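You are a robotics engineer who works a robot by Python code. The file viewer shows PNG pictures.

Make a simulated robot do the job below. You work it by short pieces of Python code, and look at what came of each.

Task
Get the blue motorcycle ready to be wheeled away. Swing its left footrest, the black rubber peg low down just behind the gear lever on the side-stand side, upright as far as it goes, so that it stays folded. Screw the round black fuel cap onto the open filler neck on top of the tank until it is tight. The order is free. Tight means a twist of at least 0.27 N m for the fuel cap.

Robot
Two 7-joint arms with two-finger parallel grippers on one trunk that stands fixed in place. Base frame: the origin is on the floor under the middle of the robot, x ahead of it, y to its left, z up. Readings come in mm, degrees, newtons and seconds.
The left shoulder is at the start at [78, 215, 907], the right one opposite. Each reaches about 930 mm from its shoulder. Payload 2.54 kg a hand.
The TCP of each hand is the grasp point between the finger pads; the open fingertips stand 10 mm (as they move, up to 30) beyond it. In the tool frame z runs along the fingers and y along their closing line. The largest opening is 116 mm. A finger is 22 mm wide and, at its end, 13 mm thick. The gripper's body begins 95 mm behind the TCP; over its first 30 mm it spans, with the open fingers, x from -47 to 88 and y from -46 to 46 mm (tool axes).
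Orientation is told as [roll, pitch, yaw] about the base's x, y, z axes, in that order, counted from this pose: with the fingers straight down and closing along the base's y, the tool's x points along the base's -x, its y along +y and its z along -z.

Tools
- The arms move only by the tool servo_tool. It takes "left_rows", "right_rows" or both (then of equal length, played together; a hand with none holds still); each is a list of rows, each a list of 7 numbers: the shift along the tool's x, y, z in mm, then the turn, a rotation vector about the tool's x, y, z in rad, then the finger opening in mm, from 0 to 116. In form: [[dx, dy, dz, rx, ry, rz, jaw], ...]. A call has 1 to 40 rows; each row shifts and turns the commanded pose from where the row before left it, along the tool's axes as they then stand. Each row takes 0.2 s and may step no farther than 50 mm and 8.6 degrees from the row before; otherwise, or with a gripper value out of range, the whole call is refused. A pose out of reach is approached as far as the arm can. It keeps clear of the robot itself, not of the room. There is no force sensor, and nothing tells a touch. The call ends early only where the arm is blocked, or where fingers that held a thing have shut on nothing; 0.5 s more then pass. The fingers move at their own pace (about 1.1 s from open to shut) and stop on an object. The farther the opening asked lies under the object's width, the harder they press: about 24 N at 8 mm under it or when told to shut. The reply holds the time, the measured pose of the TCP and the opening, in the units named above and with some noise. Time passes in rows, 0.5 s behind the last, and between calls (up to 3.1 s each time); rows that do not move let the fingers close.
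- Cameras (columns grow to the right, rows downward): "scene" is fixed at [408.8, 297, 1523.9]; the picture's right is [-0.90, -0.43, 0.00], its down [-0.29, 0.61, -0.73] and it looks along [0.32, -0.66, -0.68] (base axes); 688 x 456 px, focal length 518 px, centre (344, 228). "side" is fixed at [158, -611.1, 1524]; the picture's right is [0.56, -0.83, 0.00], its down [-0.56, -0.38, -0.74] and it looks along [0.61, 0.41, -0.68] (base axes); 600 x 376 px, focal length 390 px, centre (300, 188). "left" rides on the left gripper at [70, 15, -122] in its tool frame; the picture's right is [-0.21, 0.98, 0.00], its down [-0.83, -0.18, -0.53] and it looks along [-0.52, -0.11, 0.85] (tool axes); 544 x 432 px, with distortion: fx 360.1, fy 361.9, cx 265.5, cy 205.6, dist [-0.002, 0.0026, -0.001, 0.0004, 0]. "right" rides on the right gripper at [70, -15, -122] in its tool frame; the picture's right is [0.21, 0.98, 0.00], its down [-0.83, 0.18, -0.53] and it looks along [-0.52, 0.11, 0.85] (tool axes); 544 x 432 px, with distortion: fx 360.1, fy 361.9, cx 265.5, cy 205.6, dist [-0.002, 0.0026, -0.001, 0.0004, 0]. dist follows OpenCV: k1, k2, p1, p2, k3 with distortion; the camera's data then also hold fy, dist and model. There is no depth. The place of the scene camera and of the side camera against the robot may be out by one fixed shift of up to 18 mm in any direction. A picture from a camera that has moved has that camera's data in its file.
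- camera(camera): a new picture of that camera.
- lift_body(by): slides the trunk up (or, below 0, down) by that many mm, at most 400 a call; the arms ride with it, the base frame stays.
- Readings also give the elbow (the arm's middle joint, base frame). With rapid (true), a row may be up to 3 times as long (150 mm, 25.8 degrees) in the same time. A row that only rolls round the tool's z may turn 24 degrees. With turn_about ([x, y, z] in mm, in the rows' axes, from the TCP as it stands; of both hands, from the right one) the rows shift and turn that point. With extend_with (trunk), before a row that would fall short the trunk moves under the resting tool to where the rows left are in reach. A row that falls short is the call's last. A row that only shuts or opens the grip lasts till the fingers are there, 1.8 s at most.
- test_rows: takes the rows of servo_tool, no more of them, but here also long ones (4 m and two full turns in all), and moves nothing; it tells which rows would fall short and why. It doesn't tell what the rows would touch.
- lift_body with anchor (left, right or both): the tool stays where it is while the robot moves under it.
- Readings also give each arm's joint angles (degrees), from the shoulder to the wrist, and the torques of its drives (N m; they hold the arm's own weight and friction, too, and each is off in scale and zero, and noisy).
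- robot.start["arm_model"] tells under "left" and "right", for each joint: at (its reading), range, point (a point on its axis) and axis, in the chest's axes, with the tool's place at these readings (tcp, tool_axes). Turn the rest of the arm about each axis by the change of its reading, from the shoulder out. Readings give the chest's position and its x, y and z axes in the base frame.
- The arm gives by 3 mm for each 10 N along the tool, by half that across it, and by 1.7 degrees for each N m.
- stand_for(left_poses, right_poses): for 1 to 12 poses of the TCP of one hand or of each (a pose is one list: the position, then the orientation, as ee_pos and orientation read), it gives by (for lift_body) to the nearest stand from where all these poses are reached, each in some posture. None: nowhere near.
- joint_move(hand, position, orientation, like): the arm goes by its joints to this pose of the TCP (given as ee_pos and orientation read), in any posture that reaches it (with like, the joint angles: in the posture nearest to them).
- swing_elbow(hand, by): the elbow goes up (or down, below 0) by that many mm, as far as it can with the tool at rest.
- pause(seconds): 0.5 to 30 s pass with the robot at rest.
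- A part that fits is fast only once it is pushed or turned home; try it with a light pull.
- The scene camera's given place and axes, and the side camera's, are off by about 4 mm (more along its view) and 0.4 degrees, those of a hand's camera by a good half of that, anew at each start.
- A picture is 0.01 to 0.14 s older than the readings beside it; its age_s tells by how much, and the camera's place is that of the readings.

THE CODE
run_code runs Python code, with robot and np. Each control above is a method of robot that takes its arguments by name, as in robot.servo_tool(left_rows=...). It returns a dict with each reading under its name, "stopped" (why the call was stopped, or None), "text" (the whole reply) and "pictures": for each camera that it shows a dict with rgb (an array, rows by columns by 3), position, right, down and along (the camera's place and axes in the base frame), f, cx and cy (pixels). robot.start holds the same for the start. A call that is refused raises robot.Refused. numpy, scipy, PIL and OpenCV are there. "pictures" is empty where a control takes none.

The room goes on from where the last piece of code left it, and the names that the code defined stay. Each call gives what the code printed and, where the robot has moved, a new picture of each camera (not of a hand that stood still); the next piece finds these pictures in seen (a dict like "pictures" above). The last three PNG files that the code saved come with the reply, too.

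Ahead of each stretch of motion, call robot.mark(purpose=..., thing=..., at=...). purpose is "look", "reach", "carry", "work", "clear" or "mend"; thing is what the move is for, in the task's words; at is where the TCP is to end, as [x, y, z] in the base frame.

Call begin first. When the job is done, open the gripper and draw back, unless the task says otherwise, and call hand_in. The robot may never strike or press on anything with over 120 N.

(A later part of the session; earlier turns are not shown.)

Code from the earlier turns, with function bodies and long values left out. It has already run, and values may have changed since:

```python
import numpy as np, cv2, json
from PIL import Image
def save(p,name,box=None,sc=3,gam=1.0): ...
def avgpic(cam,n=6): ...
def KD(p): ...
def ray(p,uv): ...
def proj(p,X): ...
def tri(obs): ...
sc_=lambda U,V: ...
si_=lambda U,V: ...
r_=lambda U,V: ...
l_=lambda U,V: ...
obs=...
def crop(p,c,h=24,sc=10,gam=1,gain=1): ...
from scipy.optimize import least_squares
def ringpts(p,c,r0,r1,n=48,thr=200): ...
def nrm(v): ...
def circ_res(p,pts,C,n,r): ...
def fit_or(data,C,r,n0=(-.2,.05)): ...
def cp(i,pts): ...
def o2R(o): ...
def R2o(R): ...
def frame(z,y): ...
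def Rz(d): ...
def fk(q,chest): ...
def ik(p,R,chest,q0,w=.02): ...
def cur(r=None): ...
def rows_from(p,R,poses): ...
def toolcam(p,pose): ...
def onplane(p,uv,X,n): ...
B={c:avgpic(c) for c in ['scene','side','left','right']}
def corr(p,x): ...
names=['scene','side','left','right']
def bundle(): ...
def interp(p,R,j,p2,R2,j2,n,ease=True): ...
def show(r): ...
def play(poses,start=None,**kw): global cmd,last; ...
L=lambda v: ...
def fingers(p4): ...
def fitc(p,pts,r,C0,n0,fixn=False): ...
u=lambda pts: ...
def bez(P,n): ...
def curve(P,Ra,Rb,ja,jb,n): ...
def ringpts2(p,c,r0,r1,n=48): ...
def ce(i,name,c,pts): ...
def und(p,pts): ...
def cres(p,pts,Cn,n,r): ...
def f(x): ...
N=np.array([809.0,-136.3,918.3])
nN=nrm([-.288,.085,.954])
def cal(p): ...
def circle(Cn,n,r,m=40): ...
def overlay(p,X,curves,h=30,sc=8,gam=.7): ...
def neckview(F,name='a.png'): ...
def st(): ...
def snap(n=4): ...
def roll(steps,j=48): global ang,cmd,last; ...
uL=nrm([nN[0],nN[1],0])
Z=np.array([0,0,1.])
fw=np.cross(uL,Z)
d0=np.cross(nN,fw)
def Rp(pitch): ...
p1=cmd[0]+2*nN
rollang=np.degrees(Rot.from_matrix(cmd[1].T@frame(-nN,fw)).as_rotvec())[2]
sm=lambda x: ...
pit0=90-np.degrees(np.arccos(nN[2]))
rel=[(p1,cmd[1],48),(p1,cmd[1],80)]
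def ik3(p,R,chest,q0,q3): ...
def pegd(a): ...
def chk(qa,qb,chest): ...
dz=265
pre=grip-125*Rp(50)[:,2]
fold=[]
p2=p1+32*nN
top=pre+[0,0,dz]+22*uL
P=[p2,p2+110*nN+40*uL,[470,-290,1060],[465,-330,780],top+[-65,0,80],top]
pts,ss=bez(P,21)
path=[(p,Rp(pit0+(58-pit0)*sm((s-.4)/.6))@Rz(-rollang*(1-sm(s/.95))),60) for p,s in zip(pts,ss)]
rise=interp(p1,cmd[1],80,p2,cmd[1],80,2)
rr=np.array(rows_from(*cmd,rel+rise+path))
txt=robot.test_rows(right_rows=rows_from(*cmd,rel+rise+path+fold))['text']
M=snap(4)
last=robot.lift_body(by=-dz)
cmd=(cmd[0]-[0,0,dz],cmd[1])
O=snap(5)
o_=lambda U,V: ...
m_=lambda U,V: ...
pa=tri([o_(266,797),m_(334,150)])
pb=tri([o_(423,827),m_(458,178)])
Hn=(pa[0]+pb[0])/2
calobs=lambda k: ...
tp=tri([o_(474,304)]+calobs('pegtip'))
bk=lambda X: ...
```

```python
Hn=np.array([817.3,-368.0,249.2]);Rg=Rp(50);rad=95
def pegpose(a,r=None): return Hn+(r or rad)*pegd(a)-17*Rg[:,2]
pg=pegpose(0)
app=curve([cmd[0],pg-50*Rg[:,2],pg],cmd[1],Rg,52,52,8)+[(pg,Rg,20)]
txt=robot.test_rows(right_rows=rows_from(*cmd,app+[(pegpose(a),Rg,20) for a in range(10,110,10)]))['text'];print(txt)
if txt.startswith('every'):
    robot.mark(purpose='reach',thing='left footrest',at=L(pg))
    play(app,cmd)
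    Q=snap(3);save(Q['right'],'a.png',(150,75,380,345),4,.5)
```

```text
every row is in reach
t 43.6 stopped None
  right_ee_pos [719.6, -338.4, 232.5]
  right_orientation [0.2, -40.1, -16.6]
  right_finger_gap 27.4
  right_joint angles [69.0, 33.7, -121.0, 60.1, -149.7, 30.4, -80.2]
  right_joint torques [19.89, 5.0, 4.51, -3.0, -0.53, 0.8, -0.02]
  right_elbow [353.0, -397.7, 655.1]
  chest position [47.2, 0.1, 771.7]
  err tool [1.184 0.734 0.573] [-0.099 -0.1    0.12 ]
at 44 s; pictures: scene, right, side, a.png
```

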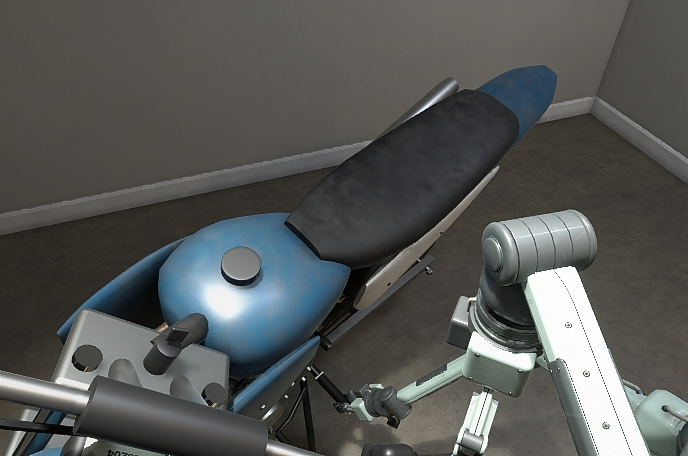

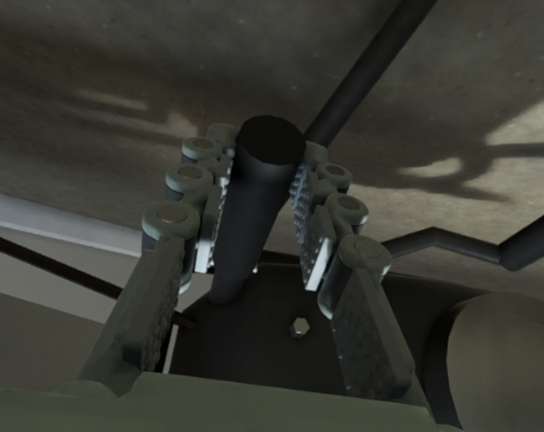

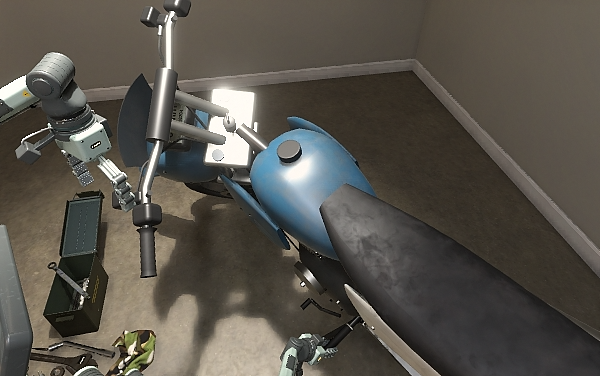

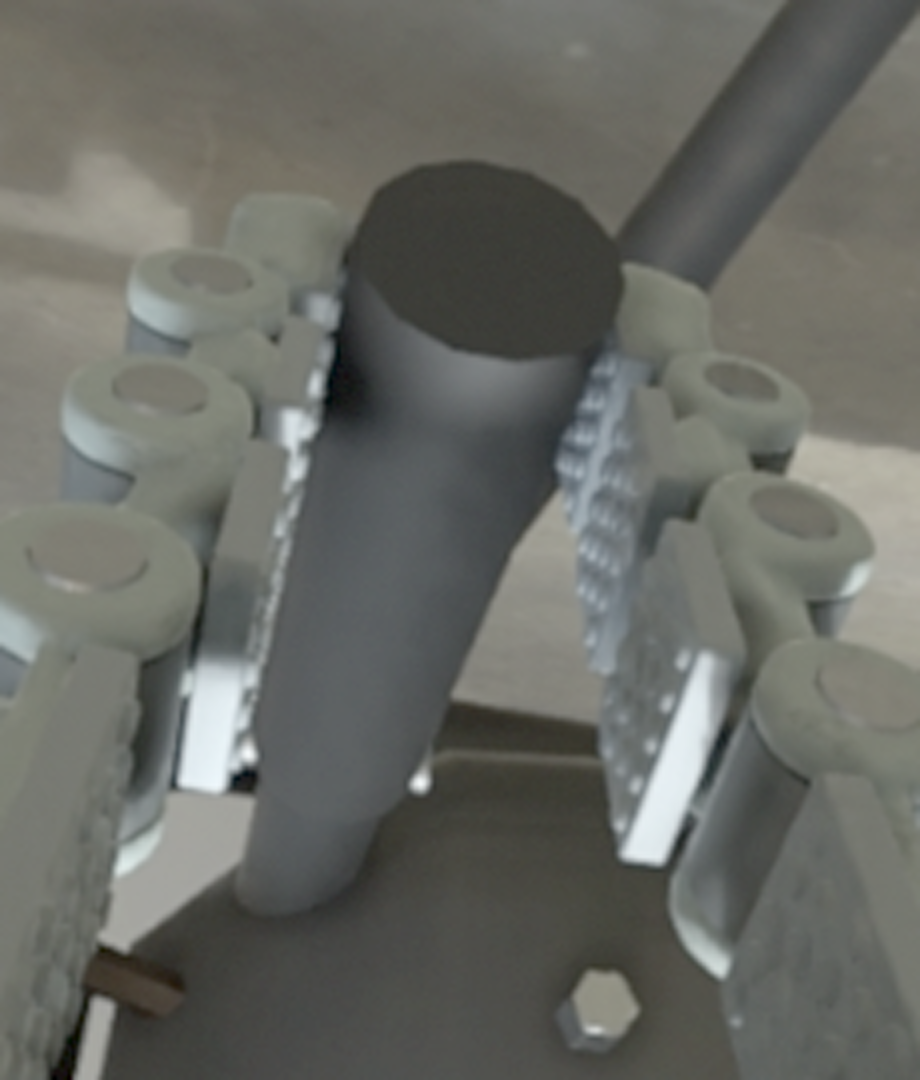

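```python
robot.mark(purpose='work',thing='left footrest',at=L(pegpose(70)))
play([(pegpose(a),Rg,20) for a in [3,8,14,21,28,35,42,49,56,62,67,70]],cmd)
def pegst():
    t,R=cur();b=bk(t+17*R[:,2]);print('  pad centre',b,'angle',np.degrees(np.arctan2(b[2],b[0])).round(1),'r',np.hypot(b[0],b[2]).round(1))
pegst()
def pegview(p,angs,name,box=(130,20,400,300),sc=4):
    q=cal(p);x0,y0,x1,y1=box
    im=cv2.resize((255*(p['rgb'][y0:y1,x0:x1]/255.)**.5).astype(np.uint8),None,fx=sc,fy=sc,interpolation=cv2.INTER_CUBIC)
    for a,col in zip(angs,[(255,0,0),(0,255,0),(255,255,0)]):
        e1=fw;e2=np.cross(pegd(a),fw);th=np.linspace(0,2*np.pi,40)
        pts=np.vstack([Hn+l*pegd(a)+13.6*(np.outer(np.cos(th),e1)+np.outer(np.sin(th),e2)) for l in (0,115)])
        for uv in (proj(q,pts)-[x0,y0])*sc: cv2.circle(im,(int(uv[0]),int(uv[1])),1,col,-1)
    Image.fromarray(im).save(name)
Q2=snap(3);pegview(Q2['right'],[70],'a.png');pegview(Q['right'],[0],'b.png')
```

```text
t 46.3 stopped None
  right_ee_pos [749.9, -348.0, 329.6]
  right_orientation [0.5, -39.3, -16.7]
  right_finger_gap 27.4
  right_joint angles [82.1, 37.9, -124.2, 67.9, -133.7, 33.3, -93.7]
  right_joint torques [28.4, 4.8, 8.02, -5.21, -1.85, 0.73, -0.04]
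  right_elbow [359.6, -415.1, 719.6]
  chest position [47.7, -0.2, 772.2]
  err tool [6.367 0.103 5.127] [-0.336  0.699  0.201]
  pad centre [36.6  0.2 82. ] angle 65.9 r 89.8
at 46 s; pictures: scene, right, side, a.png, b.png
```

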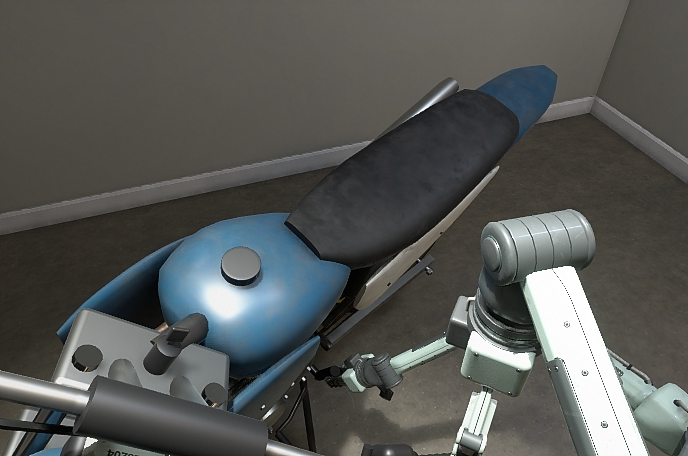

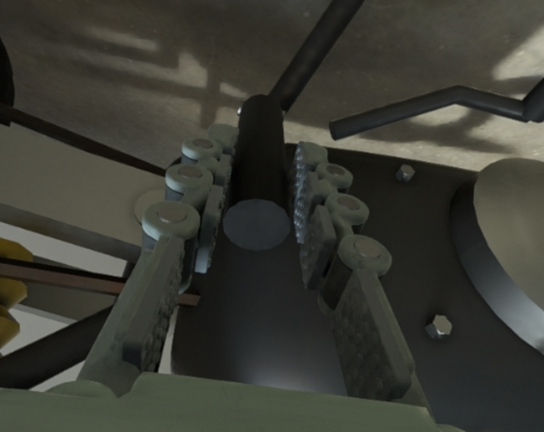

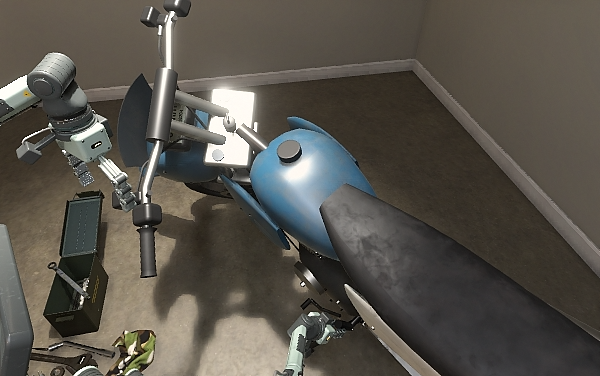

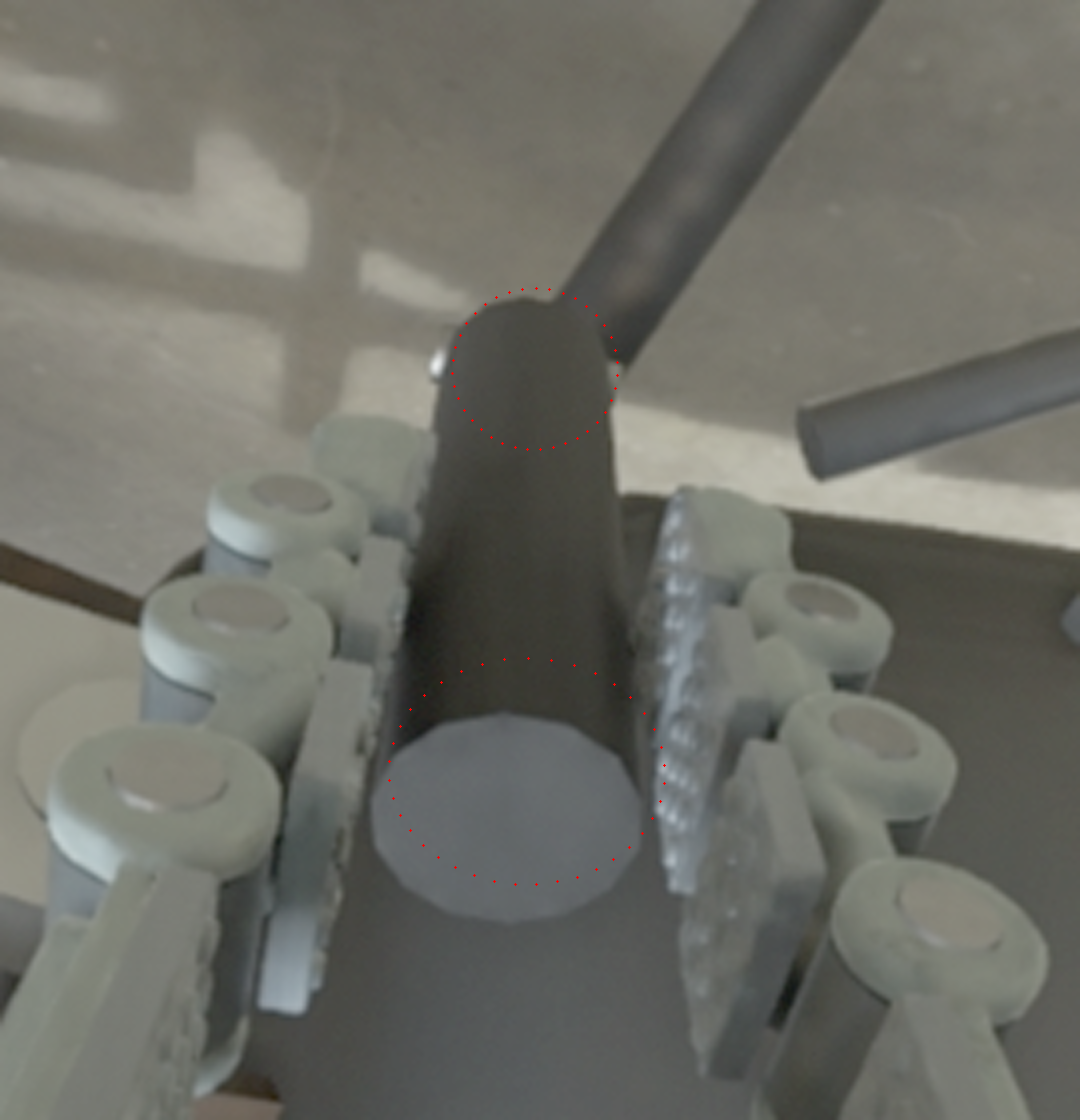

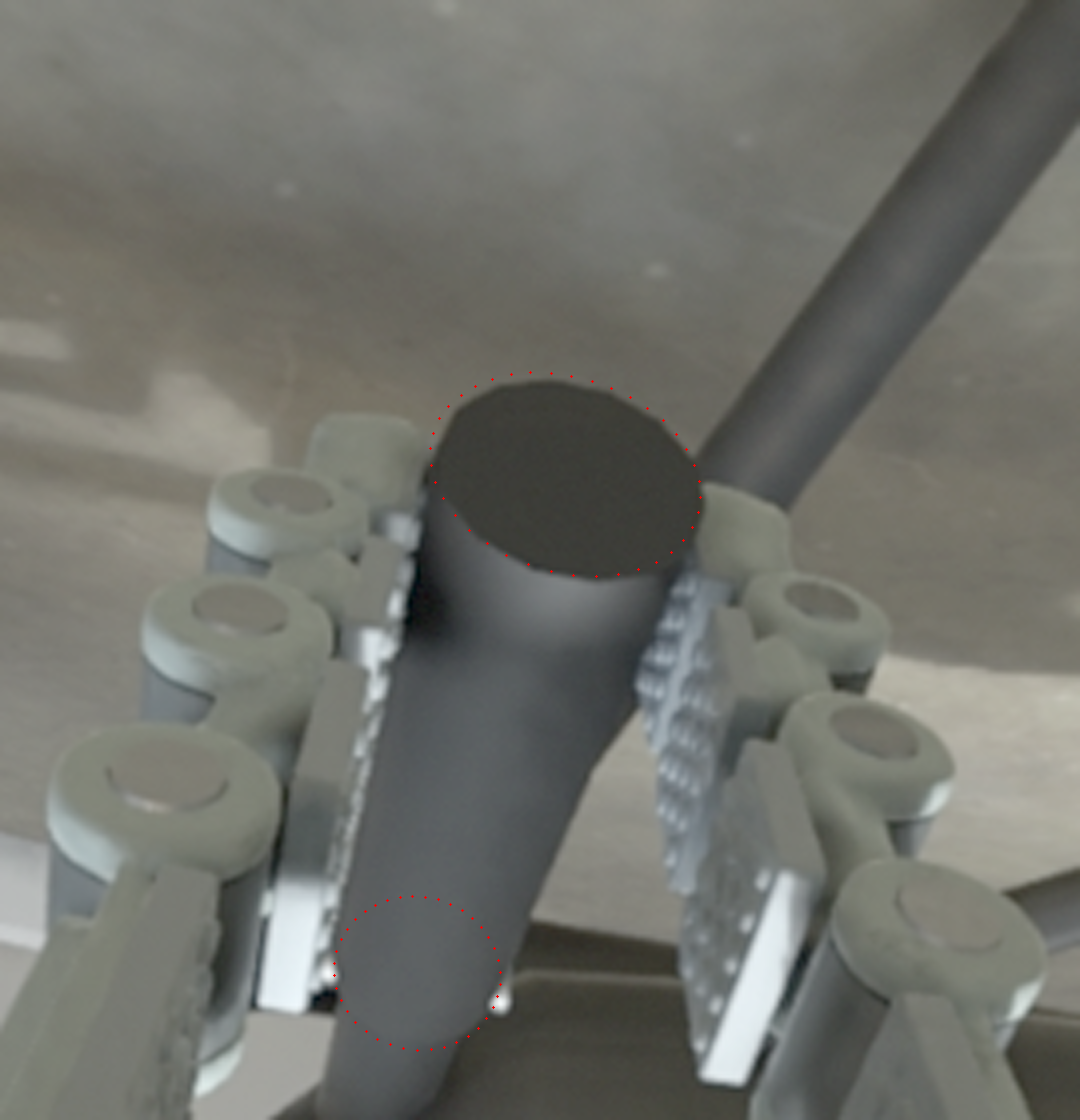

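```python
def pegangle(p,uv):
    q=cal(p);s=least_squares(lambda x:proj(q,Hn+115*pegd(x[0])+x[1]*fw)[0]-np.array(uv),[80,0]);return s.x
print(pegangle(Q2['right'],(130+507/4,20+817/4)))
t,R=cur();Pc=np.array([-10,0,21.]);b=bk(t+R@Pc);a0=np.degrees(np.arctan2(b[2],b[0]));r0=np.hypot(b[0],b[2]);print(b,a0,r0)
b=bk(cmd[0]+Rg@Pc);ac=np.degrees(np.arctan2(b[2],b[0]));rc=np.hypot(b[0],b[2]);print(ac,rc)
def pp(a,r): return Hn+r*pegd(a)-Rg@Pc
ps=[(pp(ac+(93-ac)*s,rc+(r0+1-rc)*s),Rg,20) for s in [.15,.4,.65,.85,1]]
robot.mark(purpose='work',thing='left footrest',at=L(ps[-1][0]))
play(ps,cmd);pegst()
Q3=snap(3);pegview(Q3['right'],[90],'a.png',(130,60,400,340))
```

```text
[72.627 -0.95 ]
[25.8  0.2 82. ] 72.53464435698511 85.96301530309415
76.35649761717647 91.99592382274336
t 47.8 stopped stopped in row 5 (right hand): the arm was blocked; the commanded pose is now the measured one
  right_ee_pos [749.9, -347.9, 330.1]
  right_orientation [0.0, -36.6, -16.4]
  right_finger_gap 27.4
  right_joint angles [82.7, 37.1, -124.6, 66.2, -126.3, 33.4, -100.0]
  right_joint torques [22.66, 2.08, 6.28, -3.44, -0.99, -0.13, 0.04]
  right_elbow [365.6, -413.0, 728.4]
  chest position [47.9, -1.1, 771.2]
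  err tool [29.354  0.199 -7.709] [-0.027  3.4   -0.034]
  pad centre [37.2  0.2 82.2] angle 65.7 r 90.2
at 48 s; pictures: scene, side, a.png
```

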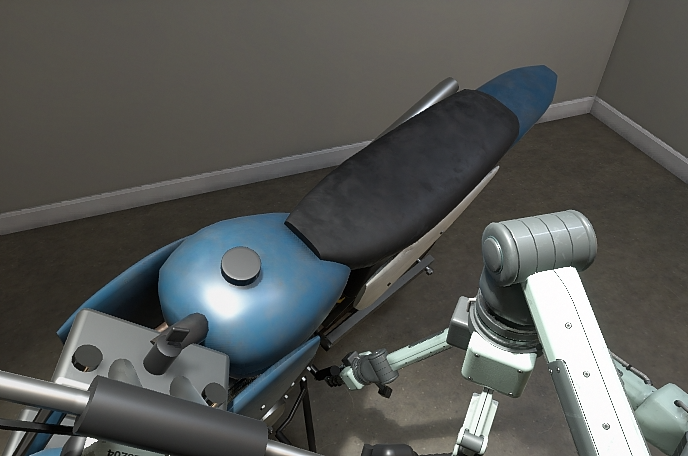

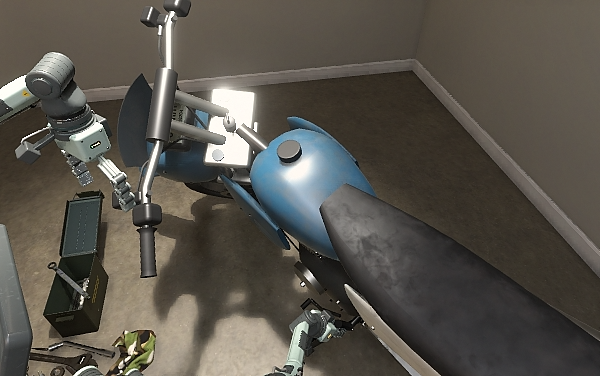

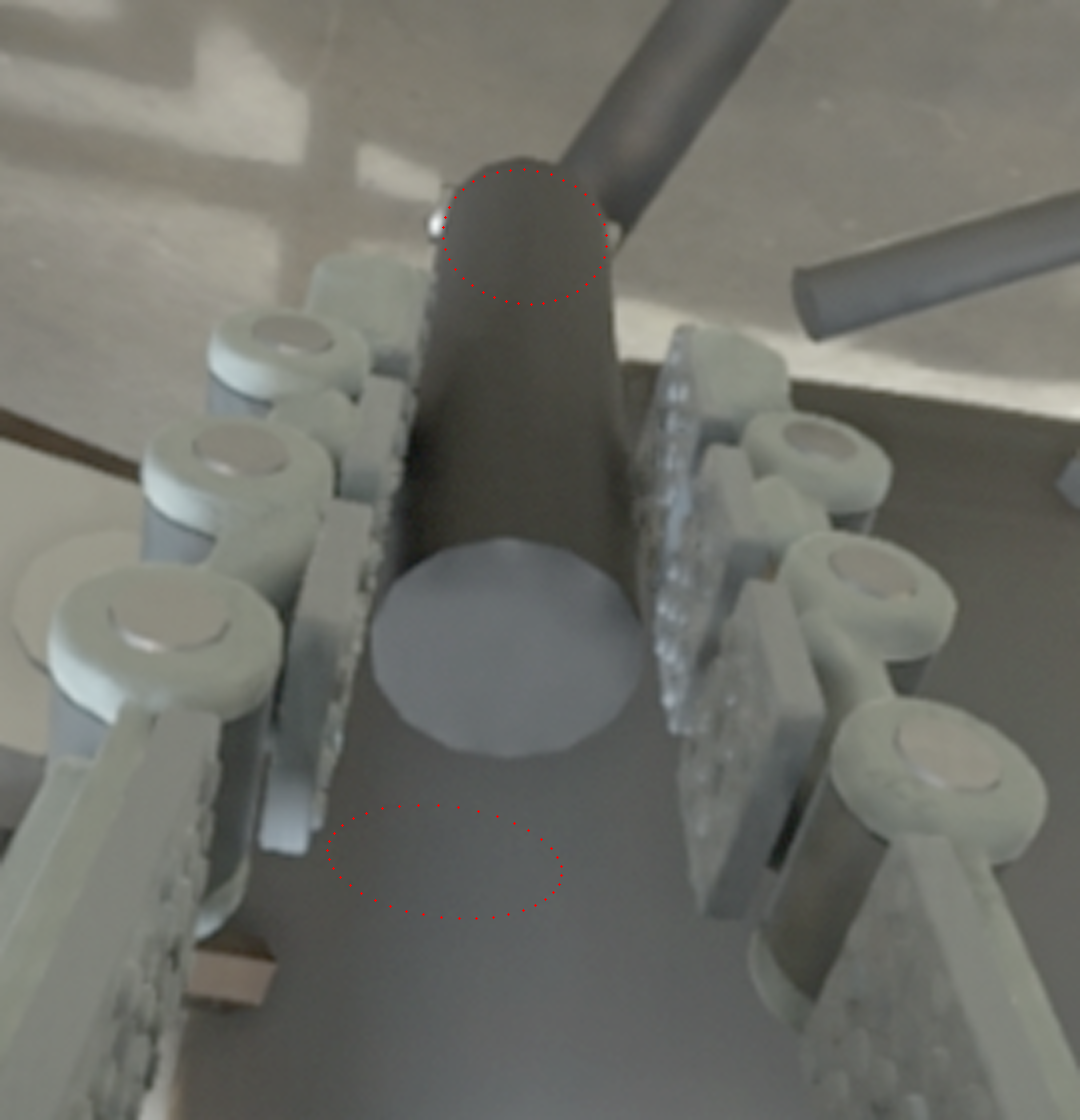

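```python
print(pegangle(Q3['right'],(130+507/4,60+647/4)))
cmd=cur();Rg=cmd[1]
pq=cmd[0]+Rg@np.array([17,0,-18.])
print('corner now',bk(cmd[0]+Rg@[-11,0,30]),'then',bk(pq+Rg@[-11,0,30]))
robot.mark(purpose='clear',thing='left footrest',at=L(pq))
play([(cmd[0],Rg,40)]+interp(*cmd,40,pq,Rg,40,3),cmd)
Q4=snap(3);pegview(Q4['right'],[73],'a.png',(130,60,400,340))
```

```text
[71.712  0.038]
corner now [22.6  0.2 73.5] then [44.5  0.2 85. ]
t 49.5 stopped None
  right_ee_pos [726.2, -339.7, 335.1]
  right_orientation [0.0, -36.6, -16.4]
  right_finger_gap 40.1
  right_joint angles [83.7, 40.1, -124.3, 73.4, -132.0, 36.5, -94.7]
  right_joint torques [21.05, 0.5, 6.43, -2.25, -0.56, -0.21, -0.02]
  right_elbow [356.4, -425.8, 730.7]
  chest position [47.9, -1.1, 771.1]
  err tool [ 0.13   1.175 -0.95 ] [0. 0. 0.]
at 50 s; pictures: scene, right, side, a.png
```

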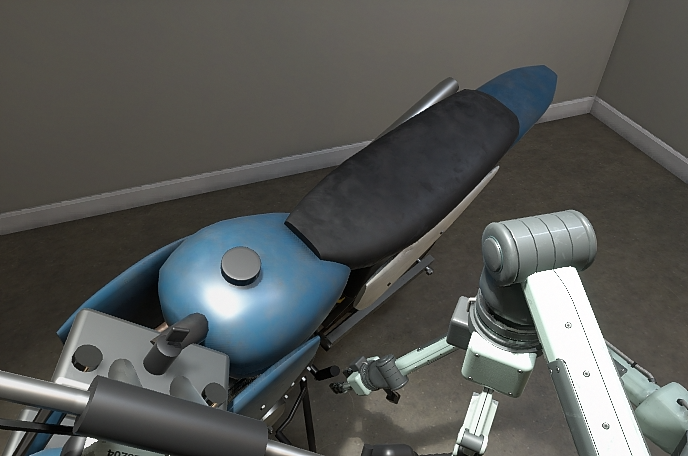

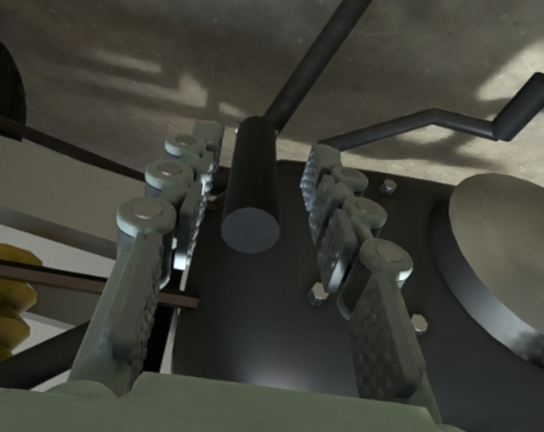

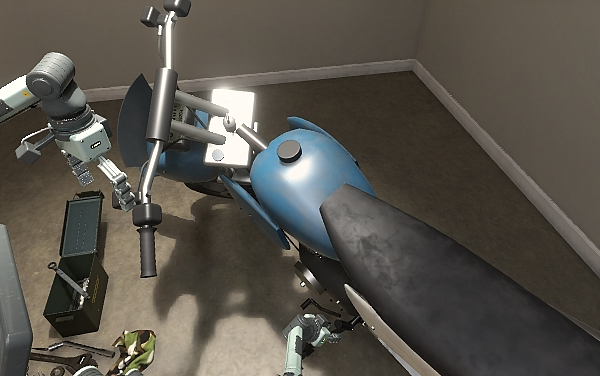

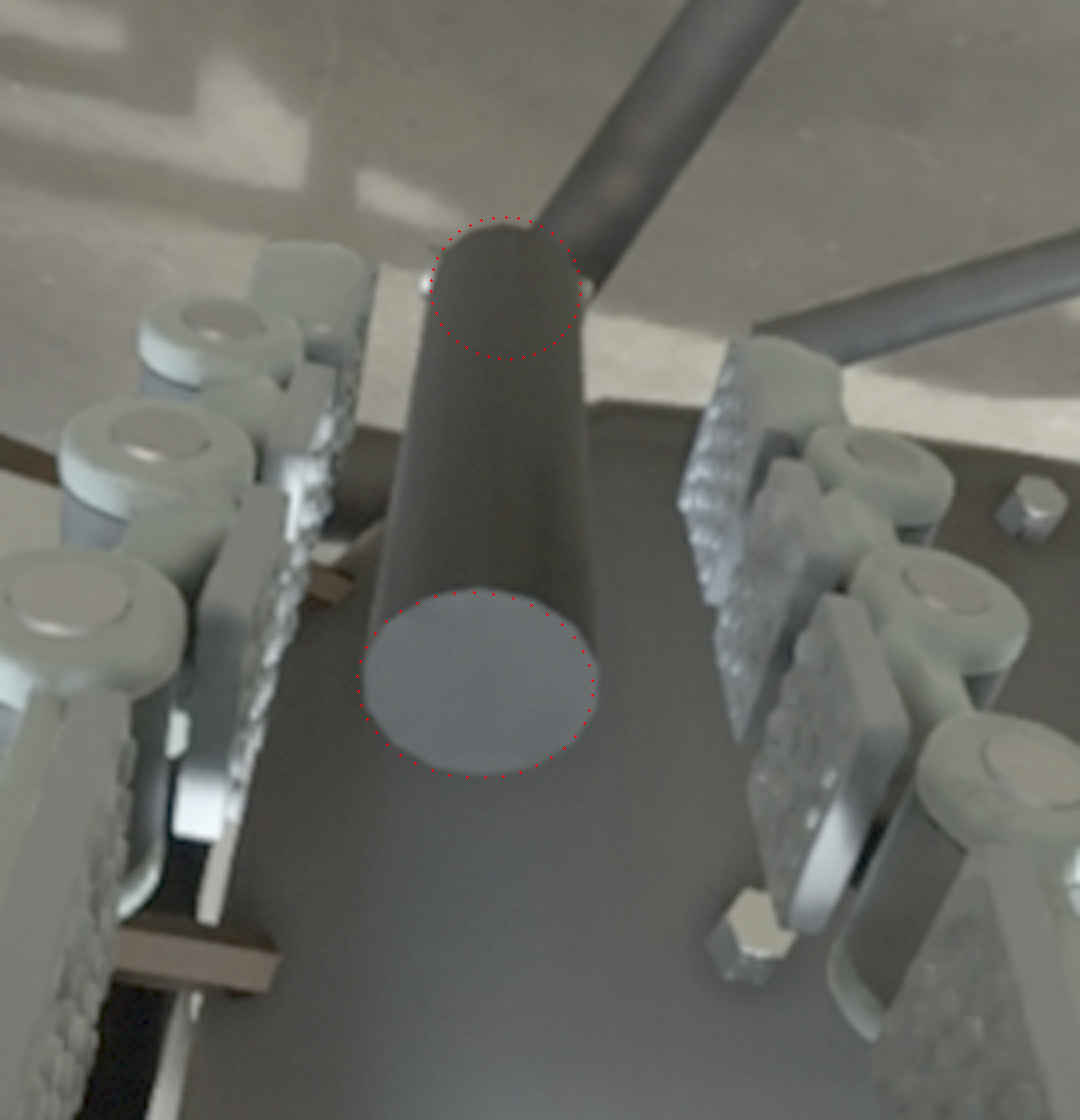

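```python
print(pegangle(Q4['right'],(130+481/4,60+681/4)))
pr=cmd[0]+16*pegd(73+92)
robot.mark(purpose='work',thing='left footrest',at=L(pr))
play([(cmd[0],Rg,13)]+interp(*cmd,13,pr,Rg,13,4),cmd)
t,R=cur();print('corner',bk(t+R@[-11,0,30]))
Q5=snap(3);pegview(Q5['right'],[73],'a.png',(130,60,400,340))
```

```text
[72.318  0.391]
t 51.3 stopped None
  right_ee_pos [733.3, -342.7, 339.0]
  right_orientation [-0.2, -35.6, -16.2]
  right_finger_gap 12.8
  right_joint angles [84.4, 39.4, -124.5, 71.4, -127.5, 35.9, -98.8]
  right_joint torques [30.24, 1.34, 9.65, -7.28, -2.34, -0.69, 0.04]
  right_elbow [357.3, -424.0, 733.7]
  chest position [48.2, -1.2, 770.9]
  err tool [ 7.615  0.312 -0.667] [ 0.082  1.    -0.163]
corner [36.9  0.5 86.9]
at 51 s; pictures: scene, right, side, a.png
```

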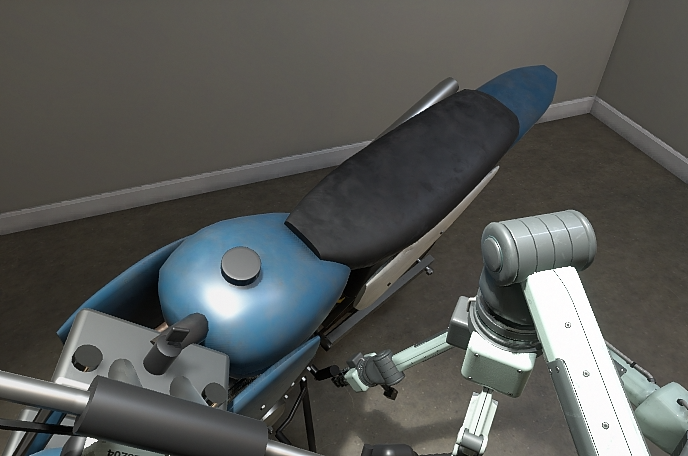

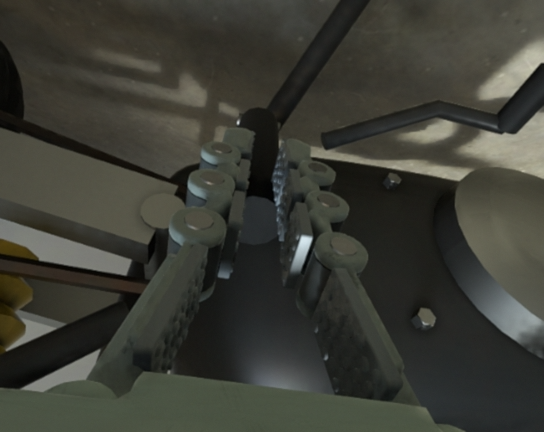

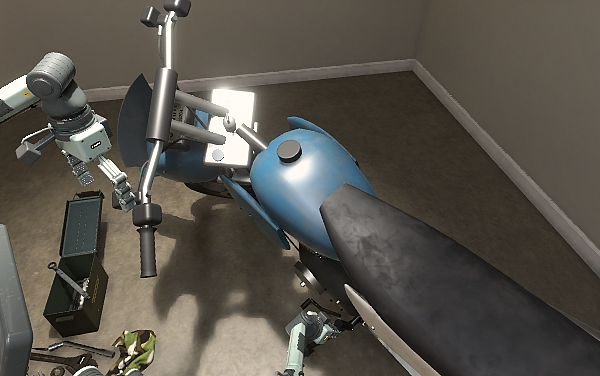

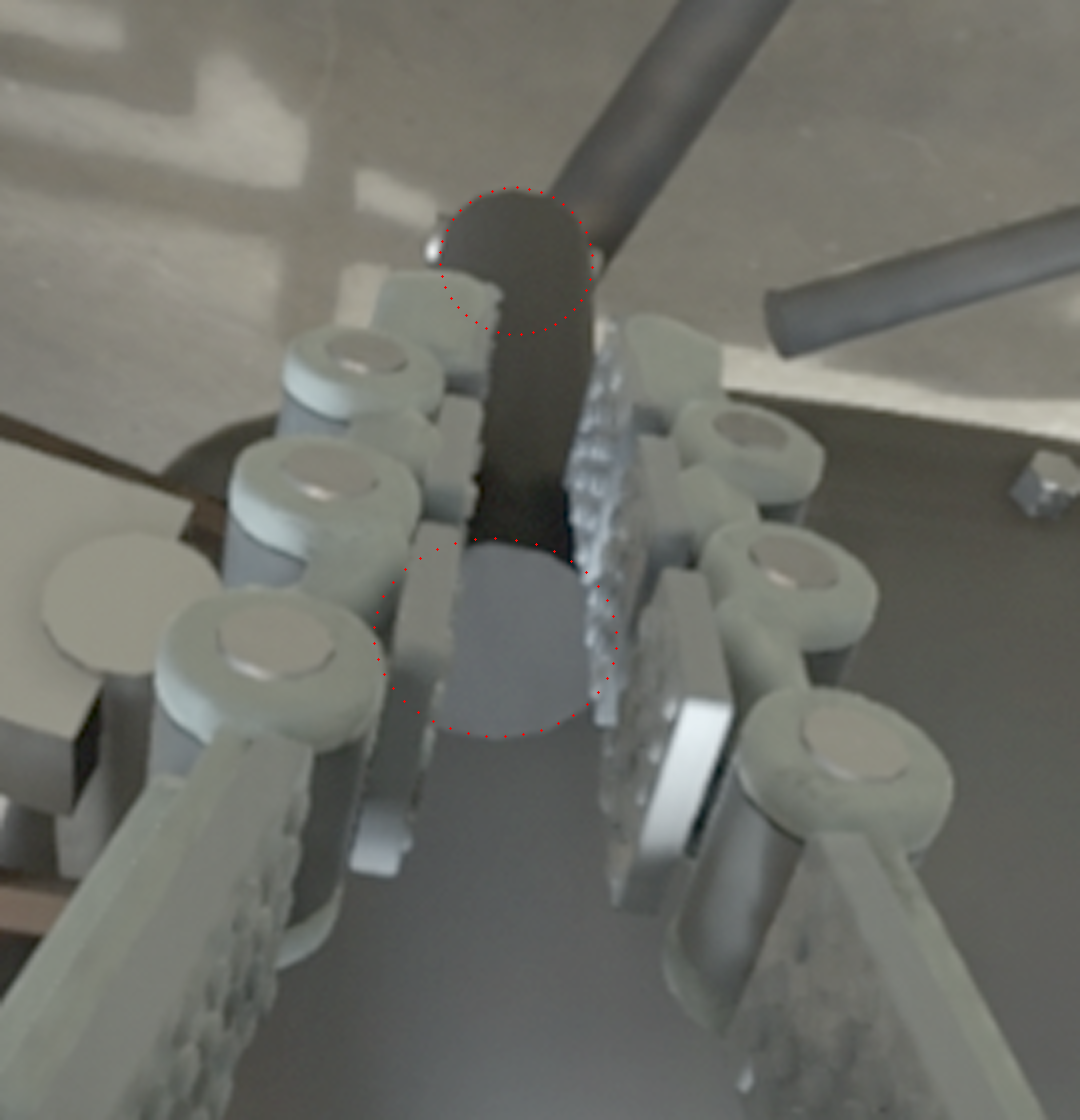

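```python
pe_=cmd[0]+150*uL+50*Z
ps=curve([cmd[0],cmd[0]+60*uL-15*Z,pe_],Rg,Rp(62),13,13,8)
ps=[(p,R,13 if i<2 else 116) for i,(p,R,j) in enumerate(ps)]
txt=robot.test_rows(right_rows=rows_from(*cmd,ps))['text'];print(txt)
if txt.startswith('every'):
    robot.mark(purpose='clear',thing='left footrest',at=L(pe_))
    play(ps,cmd)
    W=snap(4);pegview(W['right'],[72.5],'a.png',(130,40,400,320))
    Image.fromarray(np.vstack([np.hstack([overlay(W[k],N,c_) for k in names[:2]]) for c_ in ([],[(circle(N+8*nN,nN,30.6),(0,255,0))])])).save('b.png')
    Image.fromarray(np.clip(3*np.abs(W['side']['rgb'].astype(int)-B['side']['rgb']),0,255).astype(np.uint8)).resize((1200,752)).save('c.png')
```

```text
every row is in reach
t 53.2 stopped None
  right_ee_pos [595.8, -300.5, 394.4]
  right_orientation [0.1, -28.4, -16.5]
  right_finger_gap 116.1
  right_joint angles [92.3, 54.9, -122.2, 105.7, -130.6, 54.3, -92.9]
  right_joint torques [16.59, -0.66, 7.49, -0.24, -0.58, -0.08, -0.03]
  right_elbow [294.1, -492.5, 773.0]
  chest position [47.9, -1.1, 771.1]
  err tool [-0.361  1.859 -1.388] [-0.073 -0.4    0.05 ]
at 53 s; pictures: scene, right, side, a.png, b.png, c.png
```

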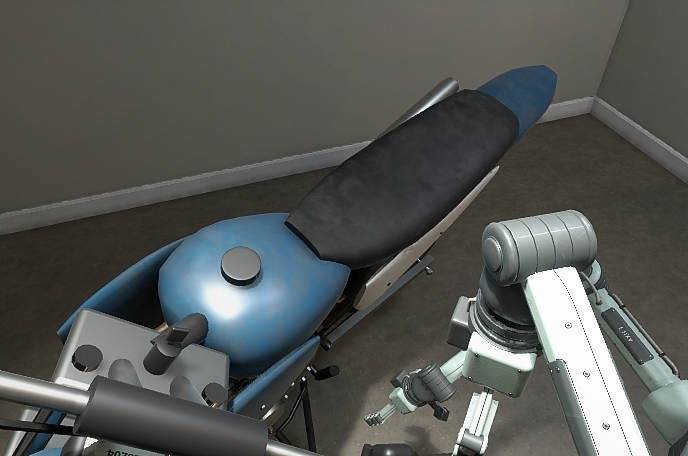

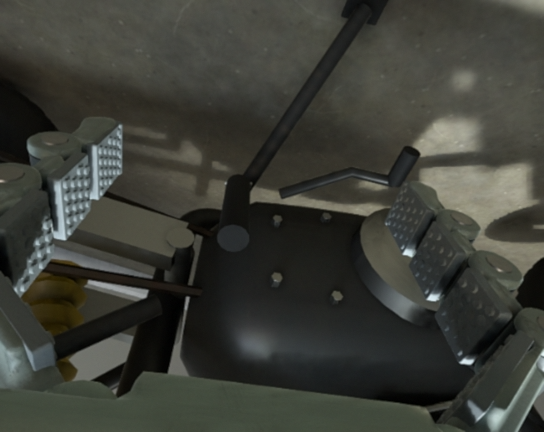

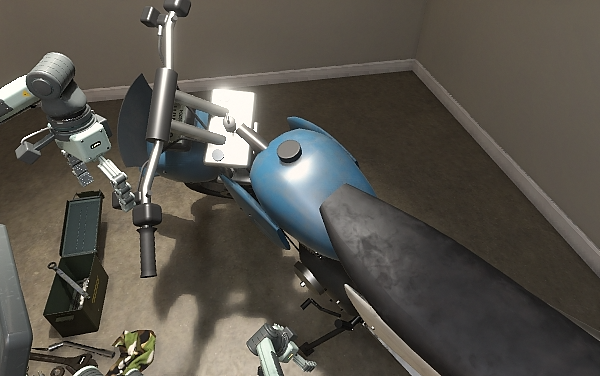

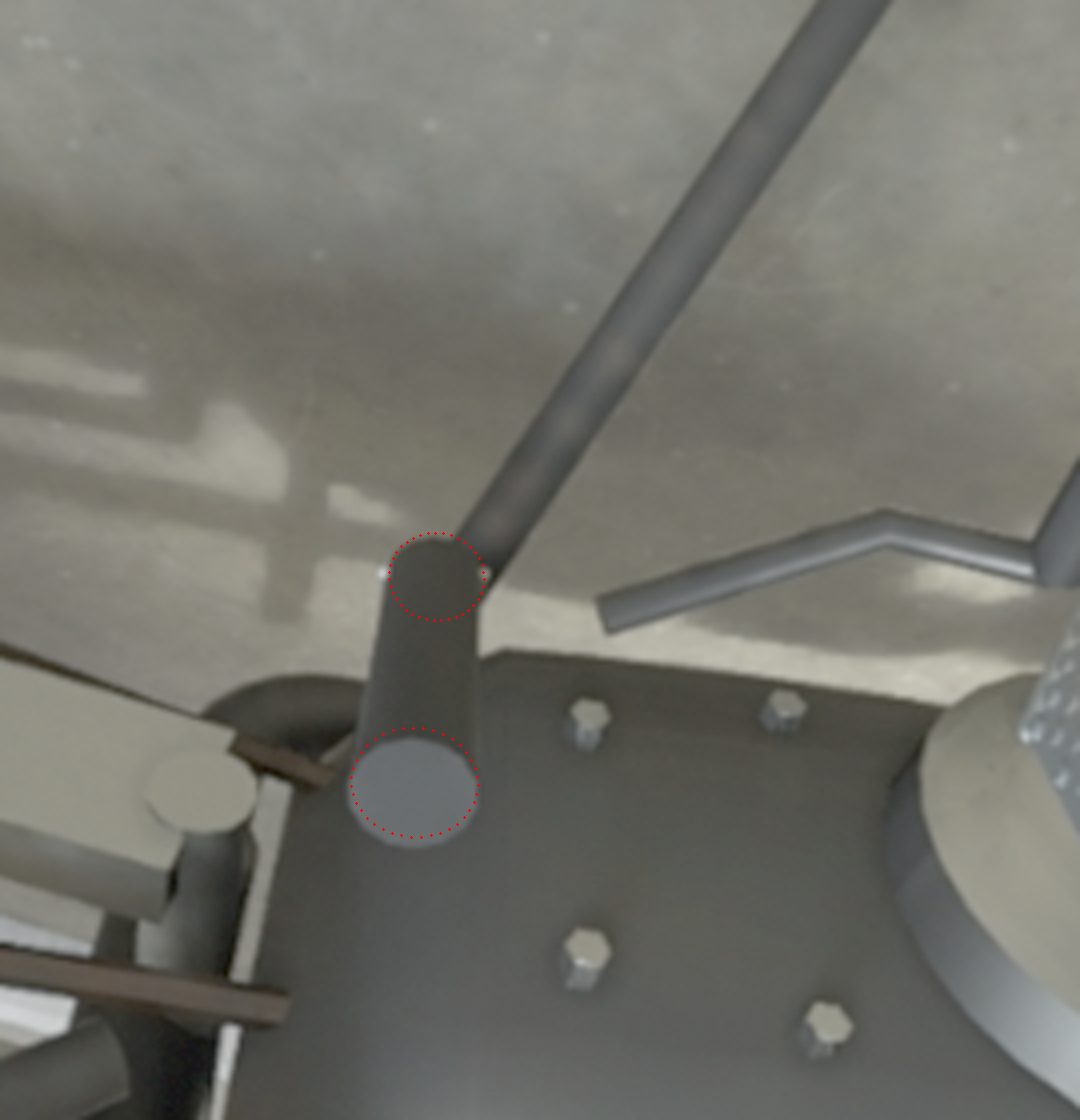

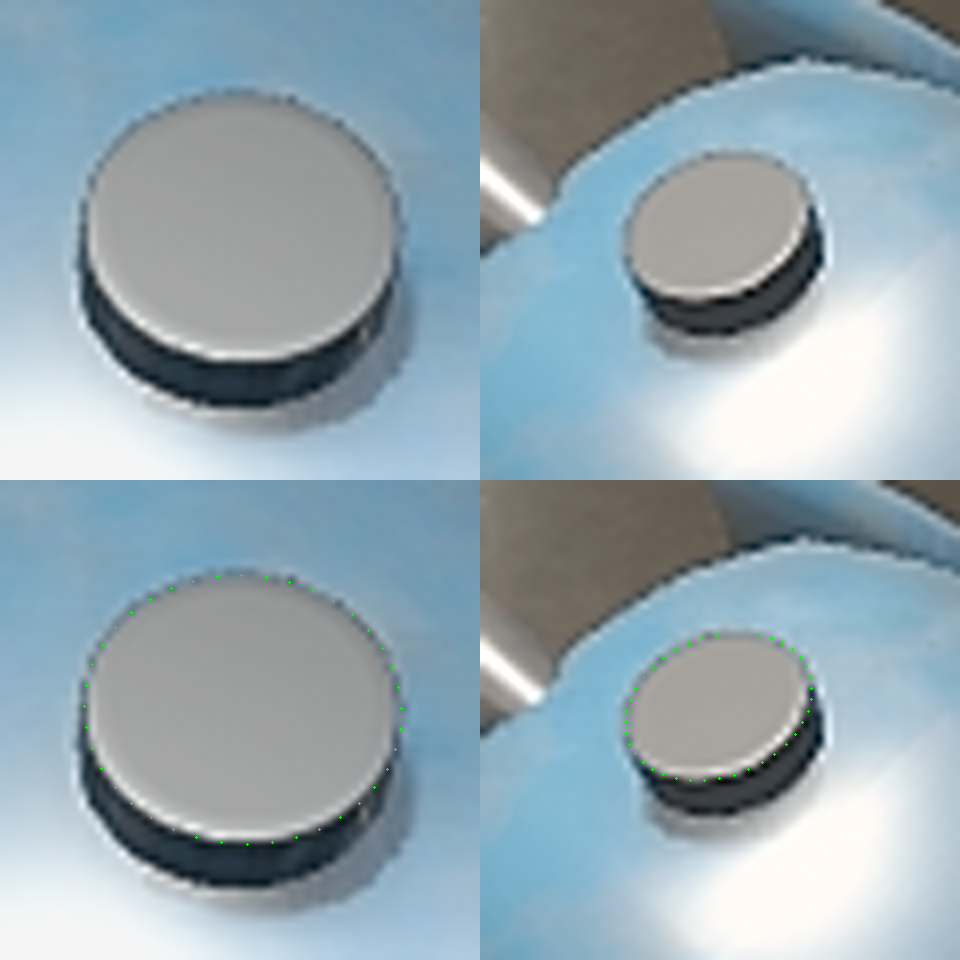

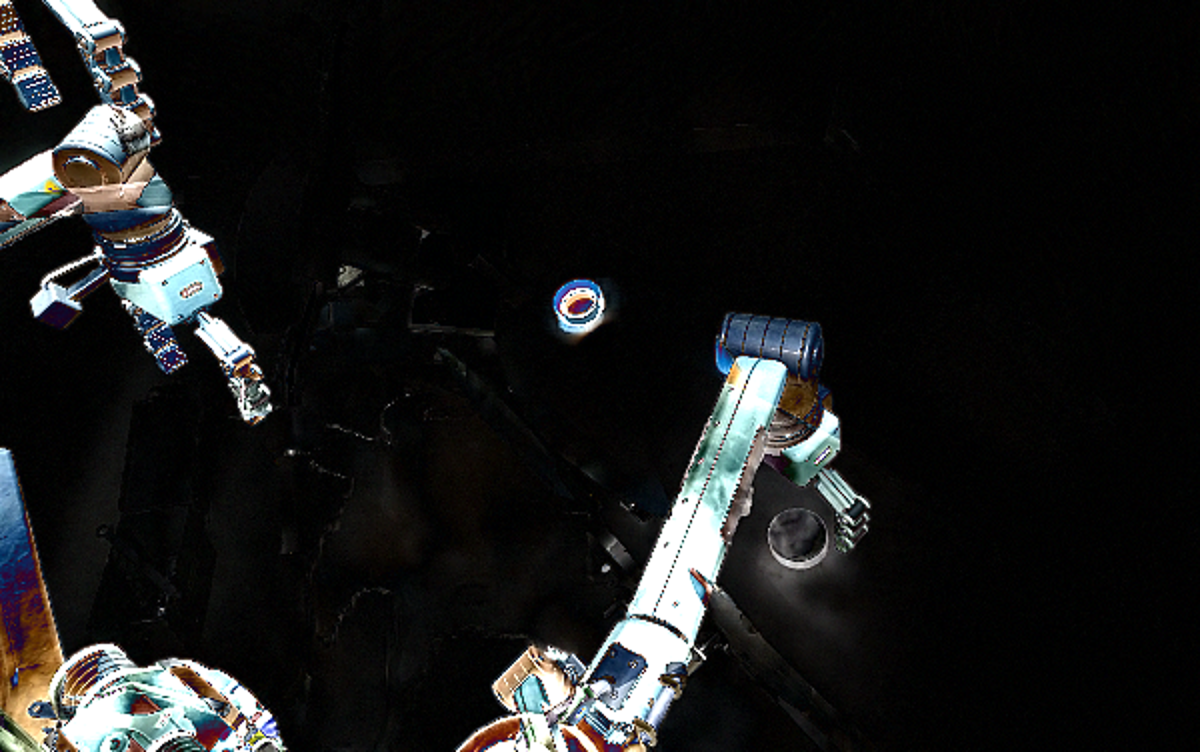

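Request:
hand_in()

```text
Handed in.
```

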